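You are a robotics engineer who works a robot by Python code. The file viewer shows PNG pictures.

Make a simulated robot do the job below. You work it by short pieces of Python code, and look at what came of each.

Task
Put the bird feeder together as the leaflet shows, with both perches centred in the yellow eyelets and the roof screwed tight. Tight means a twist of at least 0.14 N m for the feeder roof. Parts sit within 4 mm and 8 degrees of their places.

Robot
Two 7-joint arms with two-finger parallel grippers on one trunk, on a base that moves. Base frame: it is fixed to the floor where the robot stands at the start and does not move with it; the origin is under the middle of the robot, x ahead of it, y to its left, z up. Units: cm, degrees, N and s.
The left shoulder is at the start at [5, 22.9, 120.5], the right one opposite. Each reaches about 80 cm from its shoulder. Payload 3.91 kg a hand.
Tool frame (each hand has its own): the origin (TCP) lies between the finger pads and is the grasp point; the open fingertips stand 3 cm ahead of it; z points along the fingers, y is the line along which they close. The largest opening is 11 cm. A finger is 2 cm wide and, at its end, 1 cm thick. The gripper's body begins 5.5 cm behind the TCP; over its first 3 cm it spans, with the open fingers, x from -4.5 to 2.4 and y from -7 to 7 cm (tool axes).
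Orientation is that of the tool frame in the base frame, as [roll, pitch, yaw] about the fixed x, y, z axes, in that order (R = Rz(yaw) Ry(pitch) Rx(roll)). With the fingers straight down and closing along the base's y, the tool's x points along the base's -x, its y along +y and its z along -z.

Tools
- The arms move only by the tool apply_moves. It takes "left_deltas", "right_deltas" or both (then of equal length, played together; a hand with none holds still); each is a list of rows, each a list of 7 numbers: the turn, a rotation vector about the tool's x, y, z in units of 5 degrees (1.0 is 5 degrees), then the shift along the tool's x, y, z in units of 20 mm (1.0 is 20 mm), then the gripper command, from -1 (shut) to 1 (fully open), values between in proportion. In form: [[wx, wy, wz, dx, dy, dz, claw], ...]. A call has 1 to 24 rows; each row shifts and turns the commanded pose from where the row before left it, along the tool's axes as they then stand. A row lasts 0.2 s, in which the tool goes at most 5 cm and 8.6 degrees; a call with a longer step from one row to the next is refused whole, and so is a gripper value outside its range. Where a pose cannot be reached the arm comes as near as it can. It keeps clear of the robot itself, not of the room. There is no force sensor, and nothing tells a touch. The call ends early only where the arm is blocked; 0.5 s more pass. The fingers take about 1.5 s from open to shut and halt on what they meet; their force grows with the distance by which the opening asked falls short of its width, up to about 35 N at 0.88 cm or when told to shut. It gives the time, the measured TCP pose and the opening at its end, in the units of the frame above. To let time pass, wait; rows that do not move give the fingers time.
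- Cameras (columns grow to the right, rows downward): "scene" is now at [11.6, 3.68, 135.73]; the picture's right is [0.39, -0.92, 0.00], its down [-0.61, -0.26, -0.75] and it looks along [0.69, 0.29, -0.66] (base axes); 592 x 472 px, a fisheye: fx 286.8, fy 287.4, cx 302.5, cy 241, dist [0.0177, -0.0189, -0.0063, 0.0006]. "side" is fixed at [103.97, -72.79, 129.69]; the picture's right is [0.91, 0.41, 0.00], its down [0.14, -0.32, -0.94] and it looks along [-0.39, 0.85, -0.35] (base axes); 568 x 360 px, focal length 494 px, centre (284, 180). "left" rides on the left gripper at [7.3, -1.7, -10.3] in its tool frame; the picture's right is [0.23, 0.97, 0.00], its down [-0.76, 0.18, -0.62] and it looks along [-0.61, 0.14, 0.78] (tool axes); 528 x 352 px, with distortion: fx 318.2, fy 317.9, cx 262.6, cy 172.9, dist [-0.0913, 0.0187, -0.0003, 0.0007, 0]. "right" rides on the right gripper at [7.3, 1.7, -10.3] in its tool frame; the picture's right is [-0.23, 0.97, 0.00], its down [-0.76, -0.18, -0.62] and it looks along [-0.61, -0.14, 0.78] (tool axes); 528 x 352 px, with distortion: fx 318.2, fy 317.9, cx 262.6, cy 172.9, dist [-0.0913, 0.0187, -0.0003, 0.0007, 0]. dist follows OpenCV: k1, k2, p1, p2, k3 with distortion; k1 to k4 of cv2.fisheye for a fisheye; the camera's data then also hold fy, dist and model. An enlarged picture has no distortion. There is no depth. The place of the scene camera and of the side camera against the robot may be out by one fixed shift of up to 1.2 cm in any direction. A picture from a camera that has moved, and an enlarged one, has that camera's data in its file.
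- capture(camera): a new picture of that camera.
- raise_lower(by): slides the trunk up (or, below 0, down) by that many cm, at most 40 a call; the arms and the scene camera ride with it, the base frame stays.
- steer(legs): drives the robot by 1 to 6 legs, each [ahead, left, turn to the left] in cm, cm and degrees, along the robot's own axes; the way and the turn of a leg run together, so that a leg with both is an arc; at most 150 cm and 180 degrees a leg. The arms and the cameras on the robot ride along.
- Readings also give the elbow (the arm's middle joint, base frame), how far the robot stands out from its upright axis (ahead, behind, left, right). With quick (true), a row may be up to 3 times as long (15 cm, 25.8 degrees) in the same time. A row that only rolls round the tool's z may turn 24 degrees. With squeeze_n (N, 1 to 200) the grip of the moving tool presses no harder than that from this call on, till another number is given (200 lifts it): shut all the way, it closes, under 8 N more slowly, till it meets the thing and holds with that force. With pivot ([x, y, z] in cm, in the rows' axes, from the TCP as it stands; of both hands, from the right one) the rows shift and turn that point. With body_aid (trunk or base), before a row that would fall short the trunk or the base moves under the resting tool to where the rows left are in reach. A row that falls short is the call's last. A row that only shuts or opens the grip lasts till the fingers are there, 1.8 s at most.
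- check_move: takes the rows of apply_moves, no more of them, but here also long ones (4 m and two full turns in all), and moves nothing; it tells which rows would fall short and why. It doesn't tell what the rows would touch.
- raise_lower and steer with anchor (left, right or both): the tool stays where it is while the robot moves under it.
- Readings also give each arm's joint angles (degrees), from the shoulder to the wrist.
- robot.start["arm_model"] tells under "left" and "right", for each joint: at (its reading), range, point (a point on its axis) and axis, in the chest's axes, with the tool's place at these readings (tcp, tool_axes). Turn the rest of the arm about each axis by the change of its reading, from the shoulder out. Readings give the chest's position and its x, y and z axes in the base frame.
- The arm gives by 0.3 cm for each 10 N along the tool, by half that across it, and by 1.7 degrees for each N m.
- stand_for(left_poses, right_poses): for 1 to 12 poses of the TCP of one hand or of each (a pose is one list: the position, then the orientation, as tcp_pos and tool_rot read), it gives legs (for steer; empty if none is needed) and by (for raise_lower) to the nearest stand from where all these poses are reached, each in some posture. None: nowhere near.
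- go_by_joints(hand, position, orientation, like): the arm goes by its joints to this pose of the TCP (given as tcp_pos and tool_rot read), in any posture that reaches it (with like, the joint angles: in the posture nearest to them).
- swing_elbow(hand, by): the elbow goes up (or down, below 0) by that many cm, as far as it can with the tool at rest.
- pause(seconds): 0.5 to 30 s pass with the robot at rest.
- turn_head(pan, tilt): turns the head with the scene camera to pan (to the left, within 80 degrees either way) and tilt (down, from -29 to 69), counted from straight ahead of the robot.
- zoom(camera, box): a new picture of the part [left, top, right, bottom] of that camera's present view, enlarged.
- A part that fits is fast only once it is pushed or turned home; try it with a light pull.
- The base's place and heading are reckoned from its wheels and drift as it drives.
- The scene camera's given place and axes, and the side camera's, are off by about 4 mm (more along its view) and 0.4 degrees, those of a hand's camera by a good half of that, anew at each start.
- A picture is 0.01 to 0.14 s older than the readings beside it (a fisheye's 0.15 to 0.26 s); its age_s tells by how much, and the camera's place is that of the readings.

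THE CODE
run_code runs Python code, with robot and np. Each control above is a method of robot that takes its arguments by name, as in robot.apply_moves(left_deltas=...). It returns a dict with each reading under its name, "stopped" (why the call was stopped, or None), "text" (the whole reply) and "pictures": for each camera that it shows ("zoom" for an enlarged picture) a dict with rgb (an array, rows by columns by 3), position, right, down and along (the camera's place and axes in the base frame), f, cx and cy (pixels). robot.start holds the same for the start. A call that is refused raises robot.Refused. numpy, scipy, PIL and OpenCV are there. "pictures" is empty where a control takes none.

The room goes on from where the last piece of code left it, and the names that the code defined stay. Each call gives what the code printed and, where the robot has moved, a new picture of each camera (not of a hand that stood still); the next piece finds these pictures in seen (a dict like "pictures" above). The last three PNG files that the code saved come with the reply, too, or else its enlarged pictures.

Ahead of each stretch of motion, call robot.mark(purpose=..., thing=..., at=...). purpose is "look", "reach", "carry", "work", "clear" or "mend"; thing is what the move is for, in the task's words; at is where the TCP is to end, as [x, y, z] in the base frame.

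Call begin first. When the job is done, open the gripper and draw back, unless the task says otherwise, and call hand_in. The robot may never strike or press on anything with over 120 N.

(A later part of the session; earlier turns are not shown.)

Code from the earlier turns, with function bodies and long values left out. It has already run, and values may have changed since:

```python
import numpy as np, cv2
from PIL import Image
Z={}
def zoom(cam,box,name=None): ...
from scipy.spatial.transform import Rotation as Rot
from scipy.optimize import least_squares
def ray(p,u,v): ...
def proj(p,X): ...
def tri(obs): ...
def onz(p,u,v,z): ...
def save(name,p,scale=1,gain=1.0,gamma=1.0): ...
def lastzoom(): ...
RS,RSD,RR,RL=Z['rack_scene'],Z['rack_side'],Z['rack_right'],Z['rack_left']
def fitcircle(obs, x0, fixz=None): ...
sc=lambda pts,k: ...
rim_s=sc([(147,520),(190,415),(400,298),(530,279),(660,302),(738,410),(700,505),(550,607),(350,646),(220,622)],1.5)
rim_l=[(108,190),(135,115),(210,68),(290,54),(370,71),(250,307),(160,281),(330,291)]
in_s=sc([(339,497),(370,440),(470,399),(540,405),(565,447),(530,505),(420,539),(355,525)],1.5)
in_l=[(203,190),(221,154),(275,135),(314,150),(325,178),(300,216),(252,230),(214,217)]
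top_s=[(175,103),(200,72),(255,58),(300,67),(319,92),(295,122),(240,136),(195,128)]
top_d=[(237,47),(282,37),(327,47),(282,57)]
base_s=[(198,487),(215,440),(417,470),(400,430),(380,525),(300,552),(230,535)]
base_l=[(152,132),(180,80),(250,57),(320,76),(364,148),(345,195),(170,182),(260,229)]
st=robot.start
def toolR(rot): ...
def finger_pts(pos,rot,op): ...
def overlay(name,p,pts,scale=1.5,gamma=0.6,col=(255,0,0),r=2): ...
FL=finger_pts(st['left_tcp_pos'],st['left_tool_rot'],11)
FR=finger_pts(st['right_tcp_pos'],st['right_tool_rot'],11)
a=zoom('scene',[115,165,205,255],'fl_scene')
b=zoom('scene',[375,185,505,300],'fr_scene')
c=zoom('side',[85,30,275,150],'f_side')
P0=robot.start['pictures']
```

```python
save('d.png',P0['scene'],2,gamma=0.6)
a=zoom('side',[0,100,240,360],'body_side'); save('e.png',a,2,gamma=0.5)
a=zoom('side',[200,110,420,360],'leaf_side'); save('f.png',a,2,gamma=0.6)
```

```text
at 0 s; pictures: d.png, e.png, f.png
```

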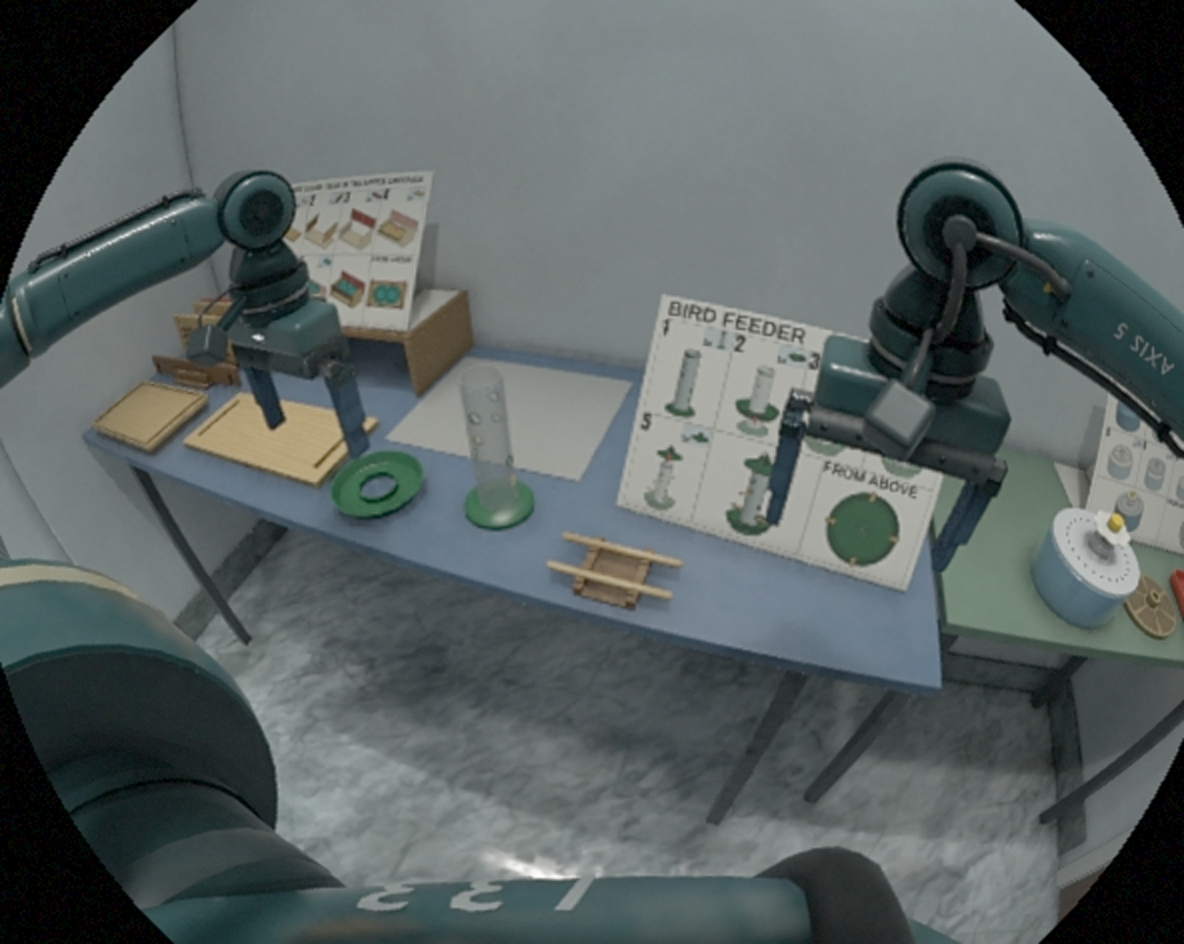

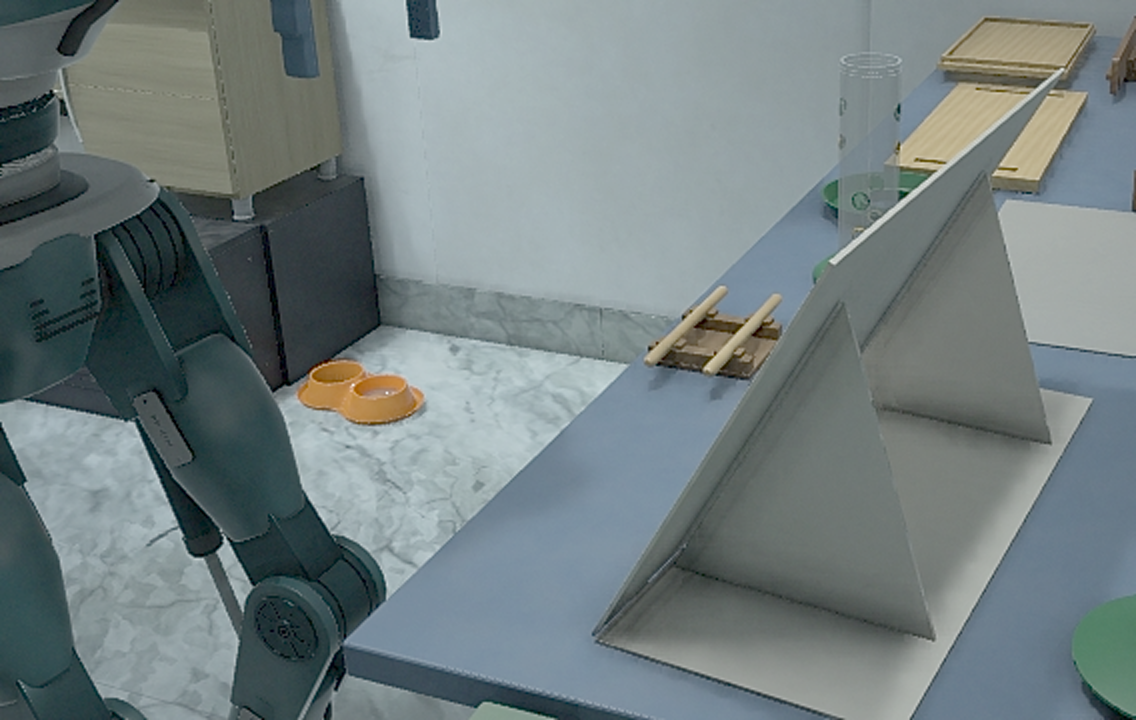

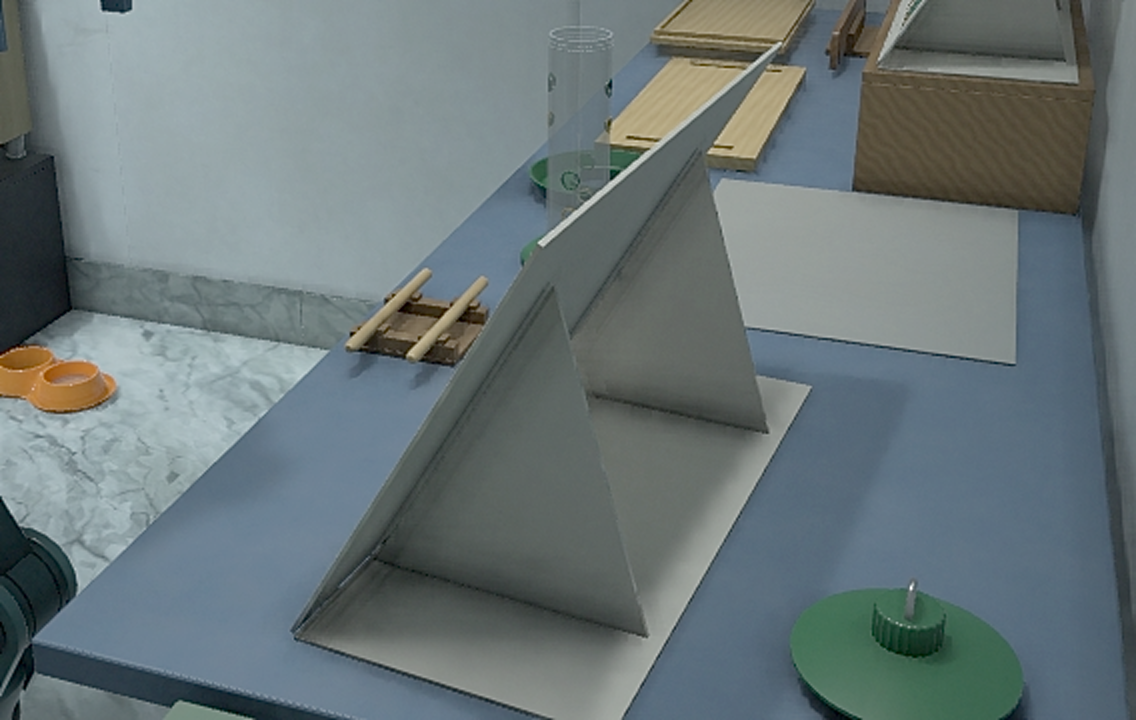

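```python
for k in P0: P0[k]['cam']=k
for k,v in Z.items():
    v['cam']='scene' if np.allclose(v['position'],P0['scene']['position']) else 'side' if np.allclose(v['position'],P0['side']['position']) else 'left' if np.allclose(v['position'],P0['left']['position']) else 'right'
def zoom(cam,box,name=None):
    z=robot.zoom(camera=cam,box=box)['pictures']['zoom']; z['cam']=cam
    if name: Z[name]=z
    return z
CAMS=['scene','side','left','right']
CAL=np.zeros(27)
def corr(p,cal=None):
    cal=CAL if cal is None else cal
    i=CAMS.index(p['cam']); q=cal[6*i:6*i+6]
    M=np.stack([p['right'],p['down'],p['along']],1).astype(float)
    M2=M@Rot.from_rotvec(np.radians(q[:3])).as_matrix()
    o=np.array(p['position'],float)+M@q[3:]+(cal[24:27] if i<2 else 0)
    r=dict(p); r.update(position=o,right=M2[:,0],down=M2[:,1],along=M2[:,2]); return r
def tp(side,loc,st=st): return np.array(st[side+'_tcp_pos'])+toolR(st[side+'_tool_rot'])@np.array(loc,float)
KN=[] # known points (pic,u,v,X,sigma_cm)
def kn(p,u,v,k,X,s=0.08): KN.append((p,(u+.5)/k-.5,(v+.5)/k-.5,np.array(X),s))
kn(Z['fl_scene'],276,505,1.5,tp('left',[.95,5.5,3])); kn(Z['fl_scene'],340,466,1.5,tp('left',[-.95,5.5,3]))
kn(Z['fr_scene'],79,552,1.5,tp('right',[.95,5.5,3])); kn(Z['fr_scene'],563,686,1.5,tp('right',[.95,-5.5,3])); kn(Z['fr_scene'],558,630,1.5,tp('right',[-.95,-5.5,3]))
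kn(Z['f_side'],377,501,2,tp('right',[.95,5.5,3])); kn(Z['f_side'],423,506,2,tp('right',[-.95,5.5,3]))
kn(Z['f_side'],960,338,2,tp('left',[.95,5.5,3])); kn(Z['f_side'],995,341,2,tp('left',[-.95,5.5,3]))
kn(P0['right'],772,150,2,tp('right',[.95,5.5,3]),.05); kn(P0['right'],773,226,2,tp('right',[-.95,5.5,3]),.05); kn(P0['right'],314,312,2,tp('right',[-.95,-5.5,3]),.05)
kn(P0['left'],299,162,2,tp('left',[.95,-5.5,3]),.05); kn(P0['left'],298,232,2,tp('left',[-.95,-5.5,3]),.05); kn(P0['left'],738,322,2,tp('left',[-.95,5.5,3]),.05); kn(P0['left'],767,264,2,tp('left',[.95,5.5,3]),.05)
TS,TD,TL=Z['tube_scene'],Z['tube_side'],Z['tube_left']
def k_(p,u,v,k=1): return (p,(u+.5)/k-.5,(v+.5)/k-.5)
PT={
'nearR':[k_(RS,495,375),k_(RSD,190,370,1.5),k_(RR,65,209),k_(RL,68,183,1.5)],
'farR':[k_(RS,527,273),k_(RSD,385,401,1.5),k_(RL,138,362,1.5)],
'nearL':[k_(RS,95,273),k_(RSD,441,129,1.5),k_(RR,464,104)],
'farL':[k_(RS,144,181),k_(RSD,617,154,1.5),k_(RR,440,222)],
'top':[k_(TS,247,97),k_(TD,282,47)],
'uyn':[k_(TS,244,291),k_(TD,240,165),k_(TL,217,292)],
'uyf':[k_(TS,299,220),k_(TD,320,172)],
'ugn':[k_(TS,232,224),k_(TD,241,114)],
'ugf':[k_(TS,289,156),k_(TD,321,122)],
'lgr':[k_(TS,339,350),k_(TD,267,251),k_(TL,171,257)],
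'lgl':[k_(TS,232,327),k_(TD,289,223),k_(TL,295,267)],
'lyr':[k_(TS,348,408),k_(TD,266,299),k_(TL,184,208)],
'lyl':[k_(TS,242,385),k_(TD,289,271),k_(TL,304,217)],
'sheetNL':[k_(Z['ring_scene'],497,218,1.5),k_(Z['ring_left'],319,347)],
'sheetNR':[k_(TS,549,411),k_(TL,80,246)],
'tabR':[k_(P0['scene'],941,686,2),k_(P0['right'],302,232,2),k_(P0['side'],250,666,2)],
'leafBR':[k_(Z['fr_scene'],474,744,1.5),k_(Z['leaf_right'],30,140),k_(Z['leaf_side'],292,631,2)],
'leafTL':[k_(Z['l1'],104,86),k_(TD,557,59)],
'boardNR':[k_(Z['fl_scene'],754,474,1.5),k_(P0['left'],742,463,2),k_(TD,527,222)],
}
def bundle(verbose=True):
    global CAL,XP
    names=list(PT); X0=np.array([tri([(corr(p),u,v) for p,u,v in PT[n]])[0] for n in names]).ravel()
    sig=np.array([.3,.3,.3,.3,.3,.5]*2+[.2,.2,.2,.2,.2,.3]*2+[.6]*3)
    def res(q):
        cal=q[:27]; X=q[27:].reshape(-1,3); r=list(cal/sig); cache={}
        def C(p):
            if id(p) not in cache: cache[id(p)]=corr(p,cal)
            return cache[id(p)]
        for p,u,v,Xk,s in KN:
            c=C(p); d=(Xk-c['position'])@c['along']; r+=list((proj(c,Xk)[0]-[u,v])*d/c['f']/s)
        for n,x in zip(names,X):
            for p,u,v in PT[n]:
                c=C(p); d=(x-c['position'])@c['along']; s=np.hypot(0.05,0.8*d/c['f'])
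                r+=list((proj(c,x)[0]-[u,v])*d/c['f']/s)
        return np.array(r)
    s=least_squares(res,np.r_[CAL,X0],loss='soft_l1')
    CAL=s.x[:27]; XP=dict(zip(names,s.x[27:].reshape(-1,3)))
    if verbose:
        print(CAL[:24].reshape(4,6).round(2),CAL[24:].round(2),'rms',np.sqrt(np.mean(s.fun**2)).round(2))
        for n in names: print(n,tri([(corr(p),u,v) for p,u,v in PT[n]]))
bundle()
```

```text
[[ 0.19  0.   -0.01  0.06  0.19 -0.17]
 [ 0.03 -0.17  0.09  0.33 -0.22 -0.15]
 [-0.02 -0.18 -0.1  -0.2  -0.08  0.23]
 [ 0.19  0.25 -0.28 -0.14  0.12  0.9 ]] [ 0.39 -0.03  0.57] rms 0.77
nearR (array([53.26, 12.45, 82.1 ]), [0.13, 0.04, 0.2, 0.07])
farR (array([58.51, 12.84, 82.14]), [0.04, 0.02, 0.02])
nearL (array([52.09, 28.32, 82.12]), [0.05, 0.03, 0.03])
farL (array([57.28, 28.75, 82.11]), [0.07, 0.03, 0.05])
top (array([ 60.97,  40.74, 101.26]), [0.1, 0.1])
uyn (array([58.33, 40.59, 93.3 ]), [0.06, 0.04, 0.06])
uyf (array([63.65, 41.06, 93.42]), [0.0, 0.0])
ugn (array([58.37, 40.54, 96.74]), [0.03, 0.03])
ugf (array([63.64, 41.06, 96.72]), [0.02, 0.02])
lgr (array([61.28, 38.24, 88.68]), [0.01, 0.06, 0.06])
lgl (array([60.69, 43.48, 88.8 ]), [0.05, 0.04, 0.06])
lyr (array([61.27, 38.19, 85.39]), [0.07, 0.04, 0.1])
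lyl (array([60.72, 43.56, 85.39]), [0.05, 0.06, 0.04])
sheetNL (array([66.9 , 68.12, 80.13]), [0.09, 0.09])
sheetNR (array([70.29, 32.4 , 79.86]), [0.03, 0.03])
tabR (array([ 53.27, -22.75,  79.52]), [0.12, 0.16, 0.1])
leafBR (array([ 66.48, -16.79,  80.26]), [0.03, 0.06, 0.03])
leafTL (array([ 82.09,  24.85, 106.3 ]), [0.02, 0.02])
boardNR (array([69.74, 71.7 , 81.54]), [0.11, 0.1, 0.03])
at 0 s; pictures: none, as the robot has not moved
```

```python
C=corr
def fitcircle(obs,x0,fixz=None):
    rs=[ray(C(p),u,v) for p,pts in obs for u,v in pts]
    def res(q):
        z=q[2] if fixz is None else fixz
        return [np.hypot(*((o+d*(z-o[2])/d[2])[:2]-q[:2]))-q[3] for o,d in rs]+[0 if fixz is None else q[2]-fixz]
    s=least_squares(res,x0); return s.x.round(2),np.round(np.std(s.fun),3)
print('tray rim',fitcircle([(Z['ring_scene'],rim_s),(Z['ring_left'],rim_l)],[55,57,80,7]))
print('tray collar inner',fitcircle([(Z['ring_scene'],in_s),(Z['ring_left'],in_l)],[55,57,80,3]))
co_s=sc([(325,495),(360,435),(470,391),(550,400),(580,445),(540,510),(420,549),(345,532)],1.5)
co_l=[(195,190),(215,150),(275,129),(320,145),(333,178),(305,222),(252,237),(208,222)]
print('tray collar outer',fitcircle([(Z['ring_scene'],co_s),(Z['ring_left'],co_l)],[55,57,80,3]))
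fl_s=sc([(212,530),(240,460),(330,402),(430,363),(530,348),(620,360),(690,400),(707,450)],1.5)
fl_l=[(130,180),(150,235),(235,270),(300,262),(355,228)]
print('tray floor',fitcircle([(Z['ring_scene'],fl_s),(Z['ring_left'],fl_l)],[55,57,80,6]))
ri_s=sc([(158,520),(200,415),(400,304),(530,286),(660,310),(725,410),(690,500),(550,597),(350,636),(225,613)],1.5)
print('tray rim inner',fitcircle([(Z['ring_scene'],ri_s)],[55,57,80,7],fixz=81.7))
print('tube top',fitcircle([(TS,top_s),(TD,top_d)],[60,41,100,3]))
print('tube base',fitcircle([(TS,base_s),(TL,base_l)],[60,41,79,5]))
tb_s=[(248,470),(275,495),(320,497),(355,480),(365,455)]; tb_l=[(202,137),(225,118),(260,113),(295,126),(314,160)]
print('tube foot',fitcircle([(TS,tb_s),(TL,tb_l)],[60,41,79,3]))
ZT=79.5
S=C(P0['scene']); D=C(P0['side'])
print('edge',[onz(S,u/2,v/2,ZT) for u,v in[(84,433),(300,515),(500,588),(700,641),(941,686)]])
print('back edge',[onz(D,u/2,v/2,ZT) for u,v in[(976,368),(1000,700)]])
print('leaf BL',onz(C(Z['l2']),20,388,ZT+.3),'base back',onz(D,789/2,488/2,ZT),onz(D,660/2,720/2,ZT))
print('legs',onz(S,714/2,823/2,0),onz(S,810/2,800/2,0),onz(S,245/2,642/2,0))
o,d=ray(C(Z['leaf_side']),541/2,246/2); print('leaf TR',o+d*(106.3-o[2])/d[2])
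print('sheet',[onz(D,u/2,v/2,ZT) for u,v in[(726,346),(932,366),(931,470)]])
RF=Z['roof_side']
rp=[(90,222),(110,165),(170,133),(240,125),(400,156),(470,205),(504,280),(485,335),(200,351),(120,290)]
for z in(80.3,80.8,81.3,81.8): print('roof',fitcircle([(RF,rp)],[95,-5,81,6],fixz=z))
kp=[(239,157),(255,133),(290,125),(335,134),(367,168),(352,193),(310,197),(262,183)]
for z in(83,83.5,84,84.5): print('knob',fitcircle([(RF,kp)],[95,-5,81,2],fixz=z))
print('knee',[ (lambda o,d:(o+d*(yy-o[1])/d[1]).round(1))(*ray(D,278/2,625/2)) for yy in(10,15,20)])
```

```text
tray rim (array([56.11, 60.16, 81.87,  7.62]), np.float64(0.11))
tray collar inner (array([56.08, 60.14, 81.31,  2.93]), np.float64(0.053))
tray collar outer (array([56.16, 60.21, 81.23,  3.31]), np.float64(0.043))
tray floor (array([56.09, 60.33, 80.09,  6.59]), np.float64(0.101))
tray rim inner (array([56.24, 60.39, 81.7 ,  7.33]), np.float64(0.062))
tube top (array([ 60.83,  40.62, 101.35,   2.87]), np.float64(0.154))
tube base (array([61.11, 40.95, 80.37,  5.23]), np.float64(0.083))
tube foot (array([61.29, 40.96, 81.12,  2.81]), np.float64(0.04))
edge [array([ 38.45, 155.92,  79.5 ]), array([46.37, 69.56, 79.5 ]), array([47.99, 33.29, 79.5 ]), array([50.2 ,  7.64, 79.5 ]), array([ 53.34, -22.94,  79.5 ])]
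back edge [array([102.47,  74.42,  79.5 ]), array([108.82,  -2.15,  79.5 ])]
leaf BL [67.32 25.13 79.8 ] base back [86.13 25.98 79.5 ] [ 85.73 -15.1   79.5 ]
legs [54.87 -5.88  0.  ] [ 67.56 -26.97   0.  ] [ 42.68 138.44   0.  ]
leaf TR [ 81.65086821 -17.40928787 106.3       ]
sheet [array([66.61, 68.87, 79.5 ]), array([96.55, 72.67, 79.5 ]), array([99.92, 37.05, 79.5 ])]
roof (array([98.16, -4.76, 80.3 ,  6.17]), np.float64(0.089))
roof (array([98.23, -5.44, 80.8 ,  6.11]), np.float64(0.089))
roof (array([98.29, -6.12, 81.3 ,  6.05]), np.float64(0.088))
roof (array([98.36, -6.79, 81.8 ,  5.99]), np.float64(0.087))
knob (array([98.12, -4.33, 83.  ,  1.85]), np.float64(0.046))
knob (array([98.18, -5.05, 83.5 ,  1.83]), np.float64(0.045))
knob (array([98.25, -5.77, 84.  ,  1.81]), np.float64(0.045))
knob (array([98.32, -6.49, 84.5 ,  1.79]), np.float64(0.044))
knee [array([25.3, 10. , 54.2]), array([20.5, 15. , 49.5]), array([15.7, 20. , 44.9])]
at 0 s; pictures: none, as the robot has not moved
```

```python
def ony(p,u,v,y):
    o,d=ray(p,u,v); return (o+d*(y-o[1])/d[1]).round(1)
for nm,(u,v) in dict(chest=(122,165),waist=(48,275),pelvis=(112,335),thigh0=(130,345),thigh1=(160,405),thigh2=(185,465),thigh3=(218,555),knee=(278,625),rthigh=(45,610),rknee=(100,715)).items():
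    print(nm,[ony(D,u/2,v/2,y) for y in(-12,0,6,12)])
print('green table',onz(S,945/2,622/2,ZT),onz(S,1180/2,660/2,ZT),onz(S,1000/2,452/2,ZT))
print(robot.stand_for(right_poses=[[98.2,-5.5,85.5,180,0,180]]))
print(robot.stand_for(left_poses=[[98.2,-5.5,85.5,180,0,180]]))
print(robot.stand_for(right_poses=[[98.2,-5.5,85.5,180,0,180],[61,41,107,180,0,180]]))
```

```text
chest [array([ 35.4, -12. , 117.2]), array([ 21.7,   0. , 114.6]), array([ 14.8,   6. , 113.2]), array([  8. ,  12. , 111.9])]
waist [array([ 23.6, -12. , 106.3]), array([  7.6,   0. , 101.5]), array([-0.4,  6. , 99.1]), array([-8.4, 12. , 96.7])]
pelvis [array([ 30.7, -12. , 101.4]), array([16.1,  0. , 95.6]), array([ 8.8,  6. , 92.7]), array([ 1.5, 12. , 89.9])]
thigh0 [array([ 32.8, -12. , 100.7]), array([18.6,  0. , 94.8]), array([11.5,  6. , 91.9]), array([ 4.4, 12. , 88.9])]
thigh1 [array([ 35.4, -12. ,  95.2]), array([21.7,  0. , 88.2]), array([14.9,  6. , 84.8]), array([ 8. , 12. , 81.3])]
thigh2 [array([ 37.4, -12. ,  89.5]), array([24.1,  0. , 81.4]), array([17.5,  6. , 77.3]), array([10.8, 12. , 73.3])]
thigh3 [array([ 40. , -12. ,  80.5]), array([27.2,  0. , 70.6]), array([20.8,  6. , 65.7]), array([14.4, 12. , 60.7])]
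knee [array([ 46.4, -12. ,  74.5]), array([34.9,  0. , 63.4]), array([29.1,  6. , 57.8]), array([23.3, 12. , 52.3])]
rthigh [array([ 12.8, -12. ,  66.6]), array([-5.4,  0. , 54. ]), array([-14.5,   6. ,  47.7]), array([-23.5,  12. ,  41.4])]
rknee [array([ 18.4, -12. ,  54.2]), array([ 1.3,  0. , 39.2]), array([-7.2,  6. , 31.6]), array([-15.7,  12. ,  24.1])]
green table [ 63.64 -23.29  79.5 ] [ 68.   -72.84  79.5 ] [110.05 -38.    79.5 ]
{'stopped': None, 'text': 'legs: [[30.0, 22.5, 0.0], [0.0, 0.0, 30.0]]\nby: -10.0', 'legs': [[30.0, 22.5, 0.0], [0.0, 0.0, 30.0]], 'by': -10.0, 'pictures': {}}
{'stopped': None, 'text': 'legs: [[30.0, -30.0, 0.0], [0.0, 0.0, -60.0]]\nby: -10.0', 'legs': [[30.0, -30.0, 0.0], [0.0, 0.0, -60.0]], 'by': -10.0, 'pictures': {}}
{'stopped': None, 'text': 'legs: [[30.0, 22.5, 0.0], [0.0, 0.0, 30.0]]\nby: -10.0', 'legs': [[30.0, 22.5, 0.0], [0.0, 0.0, 30.0]], 'by': -10.0, 'pictures': {}}
at 0 s; pictures: scene, side
```

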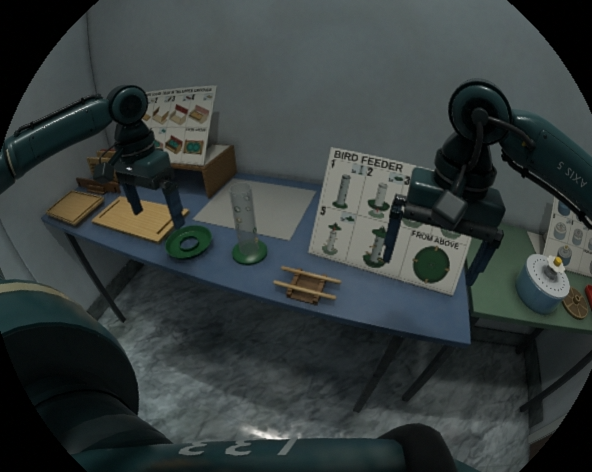

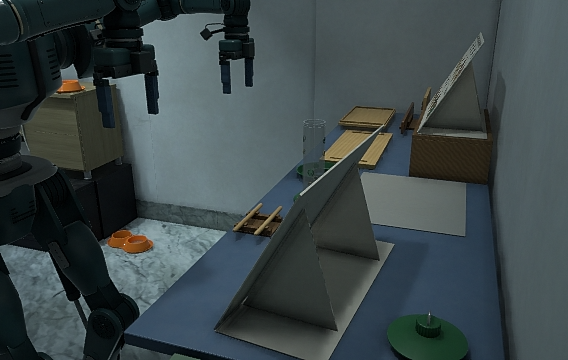

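```python
def loc(side,X,st=st): return (toolR(st[side+'_tool_rot']).T@(np.array(X)-np.array(st[side+'_tcp_pos']))).round(2)
def onplane_tool(p,u,v,k,side,ax,val):
    o,d=ray(C(p),(u+.5)/k-.5,(v+.5)/k-.5); R=toolR(st[side+'_tool_rot']); o=R.T@(o-np.array(st[side+'_tcp_pos'])); d=R.T@d
    return (o+d*(val-o[ax])/d[ax]).round(2)
FS=Z['f_side']; FR_=Z['fr_scene']; FL_=Z['fl_scene']
print('rail corners (z=-5.5) scene L',[onplane_tool(FL_,u,v,1.5,'left',2,-5.5) for u,v in[(452,311),(620,215),(40,195)]])
print('rail corners scene R',[onplane_tool(FR_,u,v,1.5,'right',2,-5.5) for u,v in[(158,310),(755,446)]])
print('rail side R',[onplane_tool(FS,u,v,2,'right',2,-5.5) for u,v in[(182,292),(430,243)]])
print('housing scene R',[onplane_tool(FR_,u,v,1.5,'right',0,2.2) for u,v in[(185,215),(220,50),(810,350),(850,160)]])
print('box side R',[onplane_tool(FS,u,v,2,'right',0,-4.5) for u,v in[(325,262),(398,250),(320,135),(393,130)]])
print('camera scene R',[onplane_tool(FR_,u,v,1.5,'right',0,8) for u,v in[(328,280),(445,146),(575,215),(465,380)]])
print('camera side L',[onplane_tool(FS,u,v,2,'left',1,-1.7) for u,v in[(686,20),(725,64),(763,35),(725,-8)]])
a=zoom('scene',[228,205,268,245],'eye_scene'); save('a.png',a,1.5,gamma=.6)
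a=zoom('side',[290,130,340,185],'eye_side'); save('b.png',a,2,gamma=.6)
a=zoom('side',[140,0,290,110],'lh_side'); save('c.png',a,2,gamma=.6)
print(Z['eye_scene']['f'],Z['eye_side']['f'])
```

```text
rail corners (z=-5.5) scene L [array([ 2.12, -5.53, -5.5 ]), array([-2.27, -5.65, -5.5 ]), array([ 1.88,  6.4 , -5.5 ])]
rail corners scene R [array([ 2.15,  5.52, -5.5 ]), array([ 2.22, -5.53, -5.5 ])]
rail side R [array([-2.3 , -5.63, -5.5 ]), array([-2.33,  5.3 , -5.5 ])]
housing scene R [array([ 2.2 ,  5.54, -7.89]), array([  2.2 ,   5.77, -11.44]), array([ 2.2 , -5.4 , -7.75]), array([  2.2,  -4.3, -11.4])]
box side R [array([-4.5 , -2.14, -6.  ]), array([-4.5 ,  1.11, -5.93]), array([-4.5 , -1.8 , -9.53]), array([-4.5 ,  1.39, -9.38])]
camera scene R [array([  8.  ,   3.34, -10.63]), array([  8.  ,   2.52, -13.2 ]), array([  8.  ,   0.57, -12.52]), array([ 8.  ,  0.92, -9.37])]
camera side L [array([ 10.35,  -1.7 , -11.47]), array([ 8.43, -1.7 , -9.65]), array([  6.37,  -1.7 , -10.94]), array([  8.23,  -1.7 , -12.71])]
2208.4 3237.0
at 0 s; pictures: a.png, b.png, c.png
```

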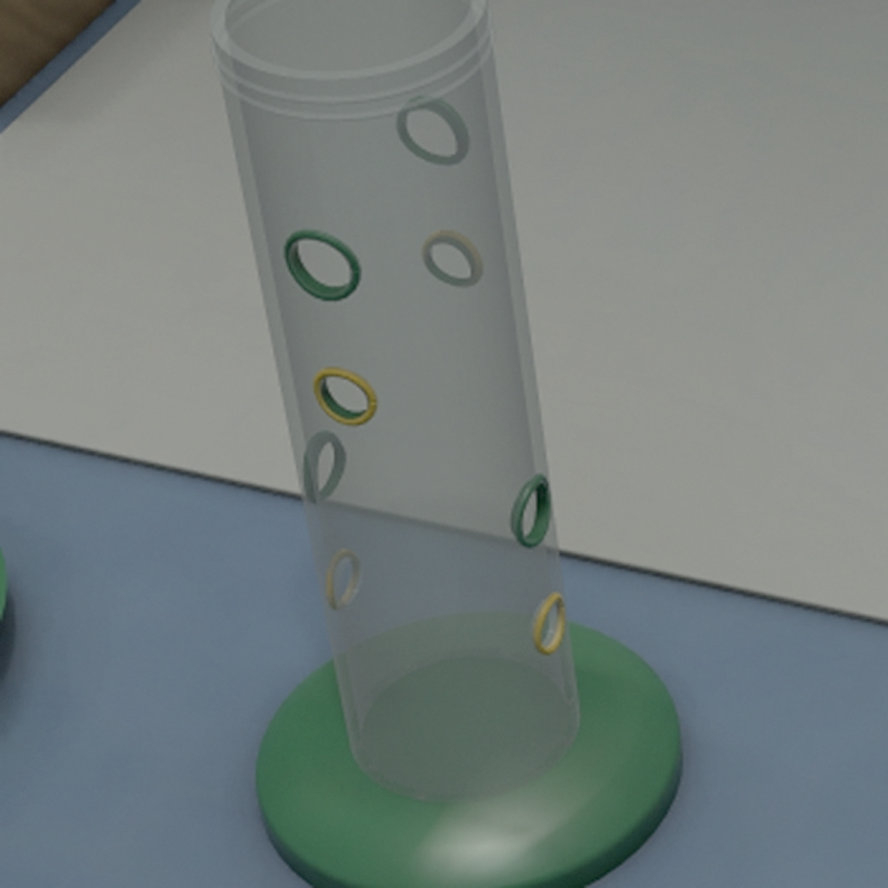

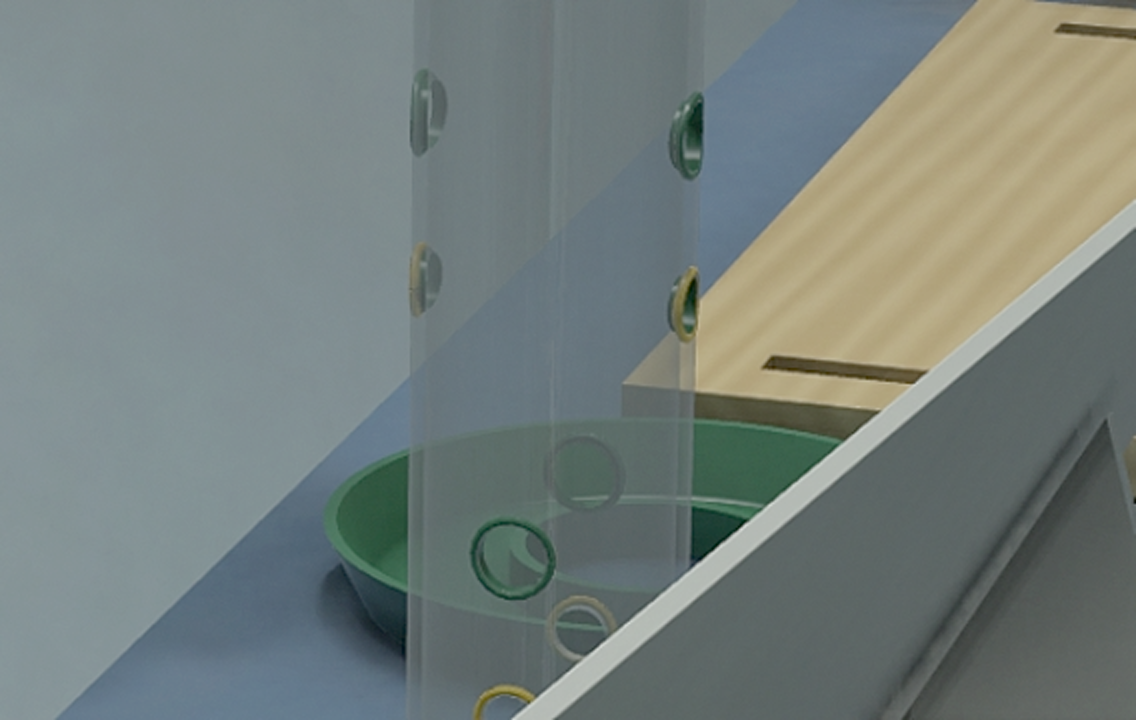

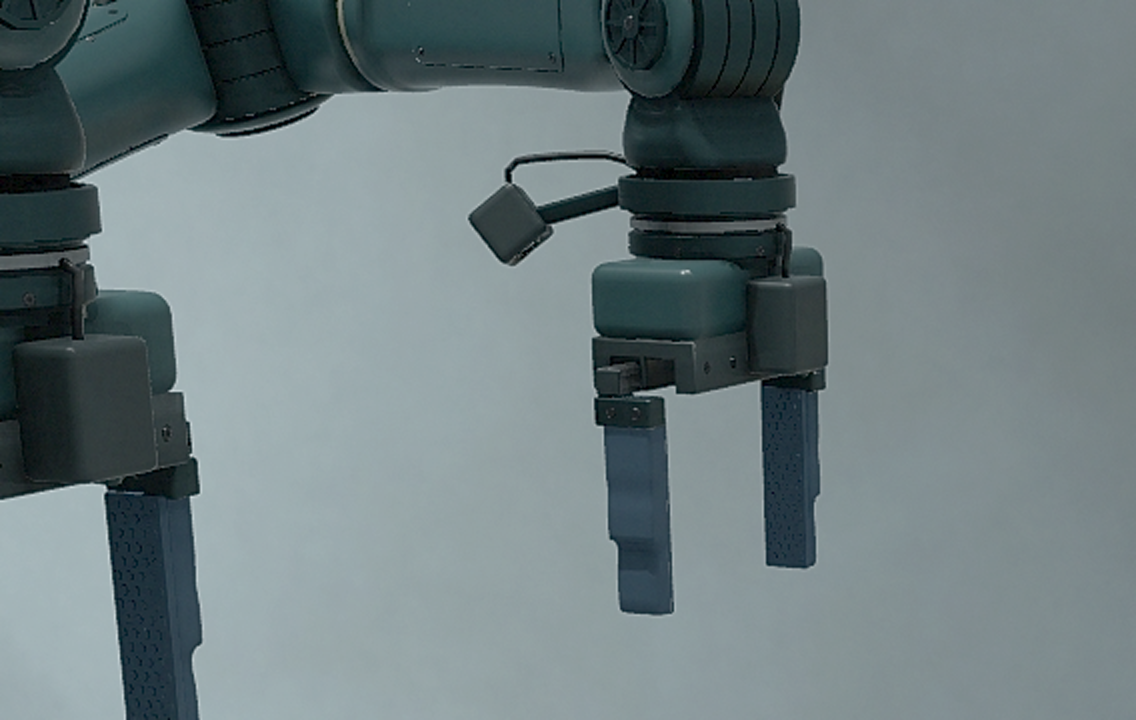

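```python
from scipy.spatial.transform import Slerp
ST=dict(robot.start)
def upd(r):
    for k,v in r.items():
        if k not in('pictures','text'): ST[k]=v
    for k,p in r.get('pictures',{}).items():
        if k in CAMS: p['cam']=k
    return r
def cur(side): return np.array(ST[side+'_tcp_pos'],float),toolR(ST[side+'_tool_rot'])
def az(a): return np.array([np.cos(np.radians(a)),np.sin(np.radians(a)),0.])
UP=np.array([0,0,1.])
sd=lambda a:np.sin(np.radians(a)); cd=lambda a:np.cos(np.radians(a))
def Rz(a): return Rot.from_euler('z',a,degrees=True).as_matrix()
def R_fwd(a,t):
    "fingers lean t from straight down toward azimuth a, camera on the upper/forward side"
    z=sd(t)*az(a)-cd(t)*UP; x=cd(t)*az(a)+sd(t)*UP; return np.stack([x,np.cross(z,x),z],1)
def R_pinch(a,t):
    z=-sd(t)*az(a)-cd(t)*UP; y=cd(t)*az(a)-sd(t)*UP; return np.stack([np.cross(y,z),y,z],1)
def eul(R): return Rot.from_matrix(R).as_euler('xyz',degrees=True)
def torows(p0,R0,poses):
    rows=[]
    for p,R,g in poses:
        w=Rot.from_matrix(R0.T@R).as_rotvec(degrees=True)/5; d=R0.T@(np.array(p)-p0)/2
        rows.append([*map(float,w),*map(float,d),float(g)]); p0,R0=np.array(p),R
    return rows
def emu(side,stand,poses,dz=0):
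    b0=np.array([*ST['robot x, y, heading'][:2],0]); h0=ST['robot x, y, heading'][2]
    T=Rz(h0-stand[2]); b=np.array([stand[0],stand[1],dz])
    q=[(T@(np.array(p)-b)+b0,T@R,0) for p,R in poses]
    r=robot.check_move(**{side+'_deltas':torows(*cur(side),q)})
    return r['text']
TUBE=np.array([61.0,40.83,0]); TRAY=np.array([56.12,60.22,0])
def hold(c,a,z=90.2,pit=10):
    R=R_fwd(a+180,90-pit); return np.array([c[0],c[1],z])-R[:,2]*1.0,R
def perchpose(g,a,t=55,off=2.0):
    R=R_fwd(a,t); return np.array(g)-R[:,2]*off,R
def pinch(c,a,ztip,t=24):
    R=R_pinch(a,t); return np.array([c[0],c[1],ztip])+az(a)*6.95-R[:,2]*3,R
T2=np.array([70,52,0])
Lp=[pinch(TRAY,140,86),pinch(TRAY,140,80.5),pinch(TRAY,140,104),pinch(TUBE,140,104),pinch(TUBE,140,82),pinch(TUBE,140,92),
    (hold(TUBE,96)[0]+az(96)*12+UP*5,R_fwd(276,60)),(hold(TUBE,96)[0]+az(96)*7,hold(TUBE,96)[1]),hold(TUBE,96),hold(T2,155)]
Rp=[(np.array([56,18,104]),R_fwd(140,20)),perchpose([53.15,14,88],94.3),perchpose([53.15,14,82.1],94.3),perchpose(TUBE-az(96)*18.7+UP*85.4,96),perchpose(TUBE-az(96)*6.4+UP*85.4,96),
    perchpose([58.4,14.4,88],94.3),perchpose([58.4,14.4,82.1],94.3),perchpose(T2-az(65)*18.7+UP*93.4,65),perchpose(T2-az(65)*6.4+UP*93.4,65),
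    (np.array([72,18,116]),R_fwd(110,10)),(np.array([96,-3,116]),R_fwd(110,0)),(np.array([98.2,-5.5,85.2]),R_fwd(110,0)),(np.array([98.2,-5.5,116]),R_fwd(110,0)),(T2+UP*107,R_fwd(110,0))]
for stand in[(28,20,30),(27,18,35)]:
    print(stand); print(emu('left',stand,Lp)); print(emu('right',stand,Rp))
```

```text
(28, 20, 30)
left hand would fall short: row 2, 5, 6, 7, 8, 9, 10 (row 2: joint 1, 5 at its end (1 is at the shoulder); short by 1.0 cm and 0.0 degrees; another posture of the arm reaches the last pose; with body_aid the robot looks for a place from which the rows are in reach)
right hand would fall short: row 1, 2, 3, 4, 10, 11, 12, 13, 14 (row 1: joint 4 at its end (1 is at the shoulder); short by 2.2 cm and 6.0 degrees; another posture of the arm reaches the last pose; with body_aid the robot looks for a place from which the rows are in reach)
(27, 18, 35)
left hand would fall short: row 2, 5, 6, 7, 8, 9, 10 (row 2: joint 1, 5 at its end (1 is at the shoulder); short by 3.5 cm and 0.0 degrees; another posture of the arm reaches the last pose; with body_aid the robot looks for a place from which the rows are in reach)
right hand would fall short: row 1, 2, 3, 4, 6, 10, 11, 12, 13, 14 (row 1: joint 4 at its end (1 is at the shoulder); short by 2.3 cm and 7.0 degrees; another posture of the arm reaches the last pose; with body_aid the robot looks for a place from which the rows are in reach)
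at 0 s; pictures: scene, side
```

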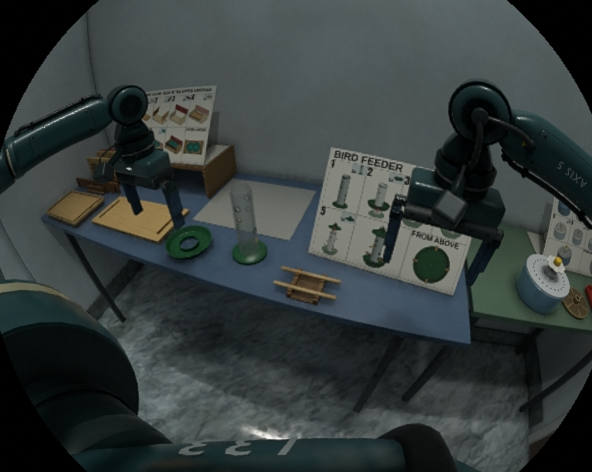

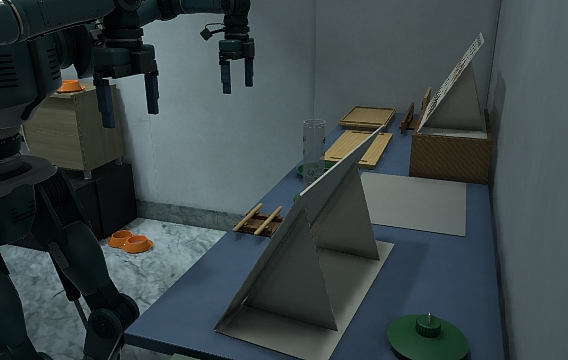

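```python
AM=robot.start['arm_model']
def rodr(a,th):
    K=np.array([[0,-a[2],a[1]],[a[2],0,-a[0]],[-a[1],a[0],0]]); return np.eye(3)+np.sin(th)*K+(1-np.cos(th))*K@K
_M={s:dict(at=np.array(AM[s]['at']),pt=np.array(AM[s]['point']),ax=np.array(AM[s]['axis'])/np.linalg.norm(AM[s]['axis'],axis=1)[:,None],rg=np.array(AM[s]['range']),tcp=np.array(AM[s]['tcp']),R=Rot.from_matrix(np.array(AM[s]['tool_axes']).T).as_matrix()) for s in('left','right')}
def fk(side,q):
    m=_M[side]; R=np.eye(3); t=np.zeros(3); P=[];A=[]
    for i in range(7):
        P.append(R@m['pt'][i]+t); A.append(R@m['ax'][i])
        Ri=rodr(m['ax'][i],np.radians(q[i]-m['at'][i])); t=R@(m['pt'][i]-Ri@m['pt'][i])+t; R=R@Ri
    return R@m['tcp']+t,R@m['R'],np.array(P),np.array(A)
def tochest(stand,p,R,cz=120.59):
    T=Rz(-stand[2]); return T@(np.array(p)-np.array([stand[0],stand[1],cz])),T@R
def ik(side,p,R,q0,it=60,lim=True):
    q=np.array(q0,float); rg=_M[side]['rg']
    for _ in range(it):
        x,Rr,P,A=fk(side,q); e=np.r_[p-x,20*Rot.from_matrix(R@Rr.T).as_rotvec()]
        if np.linalg.norm(e)<0.02: break
        J=np.vstack([np.cross(A,x-P).T,20*A.T])
        dq=np.degrees(J.T@np.linalg.solve(J@J.T+1.0*np.eye(6),e)); dq*=min(1,20/np.abs(dq).max())
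        q=q+dq
        if lim: q=np.clip(q,rg[:,0],rg[:,1])
    return q,np.linalg.norm(e)
rng=np.random.default_rng(0)
def postures(side,stand,p,R,cz=120.59,n=60):
    pc,Rc=tochest(stand,p,R,cz); rg=_M[side]['rg']; out=[]
    for _ in range(n):
        q,e=ik(side,pc,Rc,rng.uniform(rg[:,0],rg[:,1]))
        if e<0.1:
            el=Rz(stand[2])@fk(side,q)[2][3]+[stand[0],stand[1],cz]
            out.append((np.min(np.minimum(q-rg[:,0],rg[:,1]-q)),q,el))
    out.sort(key=lambda a:-a[0]); return out
np.set_printoptions(suppress=True,linewidth=160)
for s in('left','right'):
    print(s,'zero',fk(s,np.zeros(7))[0].round(1),fk(s,np.zeros(7))[1].round(2).T)
stand=(28,20,30)
for i in(1,3,4,8,9):
    print('L',i)
    for m,q,el in postures('left',stand,*Lp[i])[:8]: print('  ',round(m),q.round(0),el.round(0))
```

```text
left zero [  5.   22.9 -80. ] [[-1.  0.  0.]
 [ 0.  1. -0.]
 [-0. -0. -1.]]
right zero [  5.  -22.9 -80. ] [[-1. -0. -0.]
 [-0.  1. -0.]
 [ 0. -0. -1.]]
L 1
   42 [ 49.  68. -77. 102.  86. -50.  48.] [ 16.  72. 112.]
   42 [ 46.  67. -72. 102.  85. -51.  48.] [ 16.  72. 111.]
   42 [ 44.  67. -71. 102.  85. -52.  48.] [ 16.  71. 111.]
   42 [ 48.  67. -75. 102.  86. -51.  48.] [ 16.  72. 112.]
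   38 [ 10.  48. -20. 102.  67. -77.  41.] [ 14.  65. 100.]
   37 [  21.   60.  -40.  102. -104.   65. -135.] [ 14.  69. 106.]
   37 [  20.   59.  -38.  102. -105.   66. -135.] [ 14.  68. 105.]
   32 [  10.   47.  -18.  102. -114.   79. -140.] [ 15.  64. 100.]
L 3
   14 [ 111.   49. -106.  130.  -83.   58.  -81.] [ 27.  72. 128.]
   14 [ 84.  50. -76. 130. -91.  76. -80.] [ 28.  72. 119.]
   14 [ 72.  46. -62. 130. -95.  85. -80.] [ 29.  72. 114.]
   14 [  56.   38.  -45.  130. -101.  100.  -82.] [ 31.  69. 108.]
   14 [104.  50. -97. 130. -85.  63. -80.] [ 28.  72. 125.]
   14 [ 62.  42. -52. 130.  82. -93.  99.] [ 30.  70. 111.]
   14 [ 111.   49. -106.  130.   97.  -58.   99.] [ 27.  72. 128.]
   5 [  49.   30.  -35.  130.   74. -110.   95.] [ 32.  66. 104.]
L 4
   25 [ 27.  40. -55. 119.  50. -75.  80.] [22. 65. 99.]
   25 [ 27.  40. -54. 119.  49. -75.  79.] [22. 65. 99.]
   25 [  18.   34.  -44.  119. -134.   82. -107.] [21. 61. 96.]
   25 [  73.   45. -109.  119. -122.   46.  -77.] [ 30.  71. 113.]
   25 [  20.   35.  -45.  119. -134.   81. -106.] [21. 62. 96.]
   25 [  76.   45. -112.  119. -122.   45.  -76.] [ 30.  71. 114.]
   25 [  59.   47.  -92.  119. -123.   55.  -84.] [ 27.  70. 109.]
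   25 [  57.   47.  -90.  119. -124.   56.  -85.] [ 27.  70. 108.]
L 8
   52 [  58.   34.  -92.   78.  -22.   63. -112.] [ 33.  67. 107.]
   43 [  66.   33. -104.   78.  -11.   62. -119.] [ 34.  68. 109.]
   29 [  74.   31. -118.   78.    3.   61. -128.] [ 36.  68. 112.]
   24 [  77.   29. -123.   78.    7.   61. -131.] [ 37.  68. 113.]
   23 [ 47.  33. -72.  78. 141. -69.  78.] [ 31.  66. 102.]
   21 [ 48.  33. -75.  78. 143. -68.  77.] [ 31.  66. 103.]
   19 [ 22.  12. -23.  78. -81.  96. -86.] [30. 54. 93.]
   15 [ 21.   9. -18.  78. -85. 100. -86.] [30. 52. 93.]
L 9
   51 [  37.   43.  -66.   93.  -17.    9. -113.] [ 24.  67. 102.]
   51 [ 32.  41. -60.  93. -39.  11. -94.] [ 23.  66. 100.]
   51 [ 30.  40. -56.  93. -50.  13. -85.] [ 23.  65. 100.]
   51 [ 28.  39. -54.  93. -54.  14. -82.] [23. 65. 99.]
   51 [ 31.  41. -58.  93. -44.  12. -90.] [ 23.  66. 100.]
   51 [ 20.  33. -40.  93. -75.  22. -69.] [22. 61. 96.]
   51 [ 20.  32. -39.  93. 104. -23. 111.] [22. 61. 96.]
   51 [ 18.  30. -35.  93. 100. -26. 113.] [22. 60. 95.]
at 0 s; pictures: none, as the robot has not moved
```

```python
def show(side,stand,P,idx,k=4,cz=120.59,br=None):
    for i in idx:
        o=postures(side,stand,*P[i],cz=cz,n=40)
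        if br is not None: o=[a for a in o if np.sign(a[1][5])==br]
        print(side,i,P[i][0].round(1),len(o))
        for m,q,el in o[:k]: print('    ',round(m),q.round(0),el.round(0))
show('right',(28,20,30),Rp,[1,2,3,4,6,7,8,9,10,11,12,13],k=3,br=1)
```

```text
right 1 [53.3 12.4 89.1] 8
     2 [-16.  95. -58. 142.  85.  13. 125.] [ 60. -24. 121.]
     2 [  42.   95. -114.  142.   80.    8.  129.] [ 58. -25. 121.]
     2 [ -55.   13.   23.  142. -101.   72.  -77.] [ 27. -16. 102.]
right 2 [53.3 12.4 83.2] 7
     13 [-38.  81. -35. 131.  55.   6. 149.] [ 57. -25. 115.]
     13 [  26.   84. -103.  131.   79.   14.  128.] [ 61. -23. 116.]
     13 [ 17.  84. -93. 131.  78.  13. 129.] [ 60. -23. 116.]
right 3 [63.1 20.6 86.5] 16
     18 [  65.   75. -118.  126.  -68.    0.  -64.] [ 66. -19. 116.]
     18 [  66.   75. -119.  126.   80.    0.  149.] [ 66. -19. 116.]
     18 [ -21.    3.   16.  126. -118.   89.  -70.] [37. -4. 91.]
right 4 [61.8 32.8 86.5] 5
     24 [  10.   44.  -46.  120. -127.   39.  -20.] [ 59. -12.  98.]
     24 [  34.   53.  -76.  120. -136.   25.    3.] [ 66. -12. 104.]
     24 [  -3.   30.  -28.  120. -126.   54.  -35.] [ 51. -10.  93.]
right 6 [58.5 12.8 83.2] 15
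     18 [-45.  25.  15. 126. -98.  62. -79.] [ 34. -18. 100.]
     18 [ -43.   18.   18.  126. -101.   69.  -80.] [ 33. -15.  98.]
     18 [ -45.   75.  -15.  126.  -52.   11. -100.] [ 55. -25. 113.]
right 7 [61.4 33.6 94.5] 0
right 8 [66.6 44.7 94.5] 0
right 9 [ 72  18 116] 8
     15 [103.  64. -77. 118. -69. 100. -21.] [ 70. -13. 124.]
     12 [ 96.  63. -68. 118. -70. 103. -20.] [ 71. -13. 123.]
     0 [ 76.  56. -43. 118. -77. 115. -16.] [ 72. -10. 117.]
right 10 [ 96  -3 116] 7
     16 [ 130.   62. -125.   62.  -75.   99.  -85.] [ 68. -14. 130.]
     6 [ -34.  141.   -4.   62.  -30.   78. -101.] [ 67.  -7. 140.]
     5 [ 137.   18.  142.   62.   14.   75. -124.] [ 67.   4. 141.]
right 11 [98.2 -5.5 85.2] 8
     46 [ 71.  60. -93.  48. -84.  69. -93.] [ 71. -12. 115.]
     33 [  48.   55.  -43.   48. -114.   82.  -95.] [ 69. -11. 109.]
     32 [  47.   55.  -41.   48. -115.   83.  -96.] [ 69. -11. 109.]
right 12 [ 98.2  -5.5 116. ] 11
     25 [ 118.   14.  108.   51.   54.   90. -140.] [ 71.   8. 134.]
     19 [-47. 125.  37.  50. -63.  94. -95.] [ 69. -12. 132.]
     18 [-48. 124.  40.  50. -65.  94. -95.] [ 69. -12. 132.]
right 13 [ 70.  52. 107.] 4
     17 [ 104.   -6. -104.   54.  -70.   86.  -22.] [ 67.  22. 127.]
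     15 [ 110.   -8. -116.   54.  -57.   80.  -25.] [ 66.  23. 130.]
     9 [  84.   -8.  -66.   54. -110.  106.  -22.] [ 67.  23. 118.]
at 0 s; pictures: none, as the robot has not moved
```

```python
def seqs(pa=140,turn=62):
    Lp=[pinch(TRAY,pa,86),pinch(TRAY,pa,80.5),pinch(TRAY,pa,104),pinch(TUBE,pa,104),pinch(TUBE,pa,82),pinch(TUBE,pa,90),
    (hold(TUBE,96)[0]+az(96)*12+UP*5,R_fwd(276,60)),(hold(TUBE,96)[0]+az(96)*7,hold(TUBE,96)[1]),hold(TUBE,96),hold(TUBE,96+turn)]
    a2=6+turn
    Rp=[perchpose([53.15,14,88],94.3),perchpose([53.15,14,82.1],94.3),perchpose(TUBE-az(96)*18.7+UP*85.4,96),perchpose(TUBE-az(96)*6.4+UP*85.4,96),
    perchpose([58.4,14.4,88],94.3),perchpose([58.4,14.4,82.1],94.3),perchpose(TUBE-az(a2)*18.7+UP*93.4,a2),perchpose(TUBE-az(a2)*6.4+UP*93.4,a2)]
    return Lp,Rp
for stand in[(14,27,5),(16,24,10),(14,22,10),(18,24,15)]:
    Lp,Rp=seqs()
    print(stand); print(' ',emu('left',stand,Lp)[:150]); print(' ',emu('right',stand,Rp)[:150])
Lp,Rp=seqs()
show('right',(16,24,10),Rp,[1,2,3,5,6,7],k=3,br=1)
show('left',(16,24,10),Lp,[1,3,4,8,9],k=5)
```

```text
(14, 27, 5)
  left hand would fall short: row 5, 6, 7, 8, 9, 10 (row 5: joint 1, 2 at its end (1 is at the shoulder); short by 4.5 cm and 0.0 degrees; another postu
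  every row is in reach
(16, 24, 10)
  left hand would fall short: row 5, 6, 7, 8, 9, 10 (row 5: joint 1, 2 at its end (1 is at the shoulder); short by 4.6 cm and 0.0 degrees; another postu
  every row is in reach
(14, 22, 10)
  left hand would fall short: row 5, 7, 8, 9, 10 (row 5: joint 1, 2 at its end (1 is at the shoulder); short by 4.2 cm and 0.0 degrees; another posture 
  every row is in reach
(18, 24, 15)
  left hand would fall short: row 5, 6, 7, 8, 9, 10 (row 5: joint 1, 2 at its end (1 is at the shoulder); short by 6.8 cm and 0.0 degrees; another postu
  every row is in reach
right 1 [53.3 12.4 83.2] 10
     38 [  2.  54. -31. 106. -79.  53. -77.] [ 32. -21. 102.]
     38 [ -7.  35.  -9. 106. -94.  73. -76.] [ 27. -15.  95.]
     38 [  60.   66. -107.  106.  -34.   27. -104.] [ 42. -23. 113.]
right 2 [63.1 20.6 86.5] 9
     55 [ 38.  45. -58.  89. -73.  52. -71.] [ 43. -15. 103.]
     55 [ 52.  49. -79.  89. -58.  42. -77.] [ 46. -16. 107.]
     55 [ 29.  39. -43.  89. -82.  60. -69.] [ 41. -14. 100.]
right 3 [61.8 32.8 86.5] 6
     55 [ 60.  32. -89.  86. -66.  32. -62.] [ 51.  -8. 107.]
     51 [ 40.  28. -60.  86. -90.  49. -56.] [ 46.  -7. 100.]
     47 [ 34.  24. -50.  86. -96.  56. -57.] [44. -6. 97.]
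right 5 [58.5 12.8 83.2] 6
     49 [ 41.  61. -75.  95. -52.  40. -90.] [ 41. -21. 108.]
     49 [ 29.  58. -60.  95. -61.  46. -85.] [ 39. -21. 106.]
     24 [   3.   19.    3.   95. -107.   91.  -80.] [30. -7. 91.]
right 6 [53.4 22.  94.5] 7
     10 [  25.   57.  -55.  134. -136.   39.   10.] [ 38. -21. 105.]
     10 [  13.   51.  -40.  134. -133.   46.   -0.] [ 35. -19. 101.]
     6 [  69.   62. -104.  134. -158.   26.   46.] [ 44. -21. 114.]
right 7 [58.  33.4 94.5] 9
     23 [  29.   27.  -51.  117. -141.   55.    4.] [42. -8. 97.]
     23 [  36.   31.  -59.  117. -141.   51.   11.] [44. -9. 99.]
     22 [  41.   34.  -65.  117. -142.   47.   16.] [ 46. -10. 101.]
left 1 [49.9 65.5 83.2] 18
     40 [  41.   77.  -72.  104.  -97.   42. -117.] [ 18.  78. 114.]
     40 [ -2.  52.  -7. 104.  65. -71.  53.] [ 14.  72. 101.]
     40 [ 48.  77. -80. 104.  84. -41.  63.] [ 19.  78. 115.]
     28 [  -2.   34.    8.  104. -127.   87. -137.] [15. 65. 95.]
     22 [  87.   75. -125.  104.  -89.   31. -116.] [ 21.  78. 119.]
left 3 [ 54.7  46.1 106.7] 17
     20 [102.  57. -96. 124.  90. -66. 108.] [ 31.  75. 124.]
     20 [ 64.  50. -52. 124.  78. -90. 106.] [ 32.  73. 112.]
     19 [  57.   46.  -44.  124. -105.   96.  -76.] [ 33.  72. 110.]
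     9 [  49.   38.  -33.  124.   70. -106.  101.] [ 33.  69. 106.]
     8 [-39. 139.  36. 124. 109. -37. 102.] [ 30.  70. 138.]
left 4 [54.7 46.1 84.7] 12
     31 [ 17.  34. -33. 113.  42. -81.  82.] [23. 65. 96.]
     31 [ 59.  52. -89. 113.  56. -53. 107.] [ 30.  73. 110.]
     31 [  45.   51.  -72.  113. -126.   61.  -79.] [ 28.  73. 106.]
     29 [  83.   48. -118.  113.   58.  -40.  119.] [ 34.  73. 117.]
     28 [  84.   48. -119.  113. -122.   39.  -60.] [ 35.  73. 117.]
left 8 [60.9 41.8 90.4] 20
     57 [  57.   42.  -88.   73.  -14.   58. -115.] [ 34.  70. 107.]
     56 [  54.   42.  -83.   73.  -19.   59. -112.] [ 33.  70. 106.]
     55 [  51.   41.  -78.   73.  -23.   60. -109.] [ 33.  69. 105.]
     41 [ 29.  29. -34.  73. -60.  74. -91.] [29. 64. 97.]
     39 [ 29.  28. -32.  73. 118. -76.  89.] [29. 63. 97.]
left 9 [60.1 41.2 90.4] 22
     32 [  14.   42.  -54.  112.  -39.  -23. -102.] [21. 68. 98.]
     32 [ 46.  49. -92. 112. -51. -40. -70.] [ 28.  72. 105.]
     32 [  55.   48. -104.  112.  -52.  -45.  -65.] [ 31.  72. 107.]
     32 [  58.   48. -108.  112.  128.   46.  117.] [ 31.  72. 108.]
     32 [ 42.  49. -88. 112. -51. -37. -73.] [ 27.  72. 104.]
at 0 s; pictures: scene, side
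```

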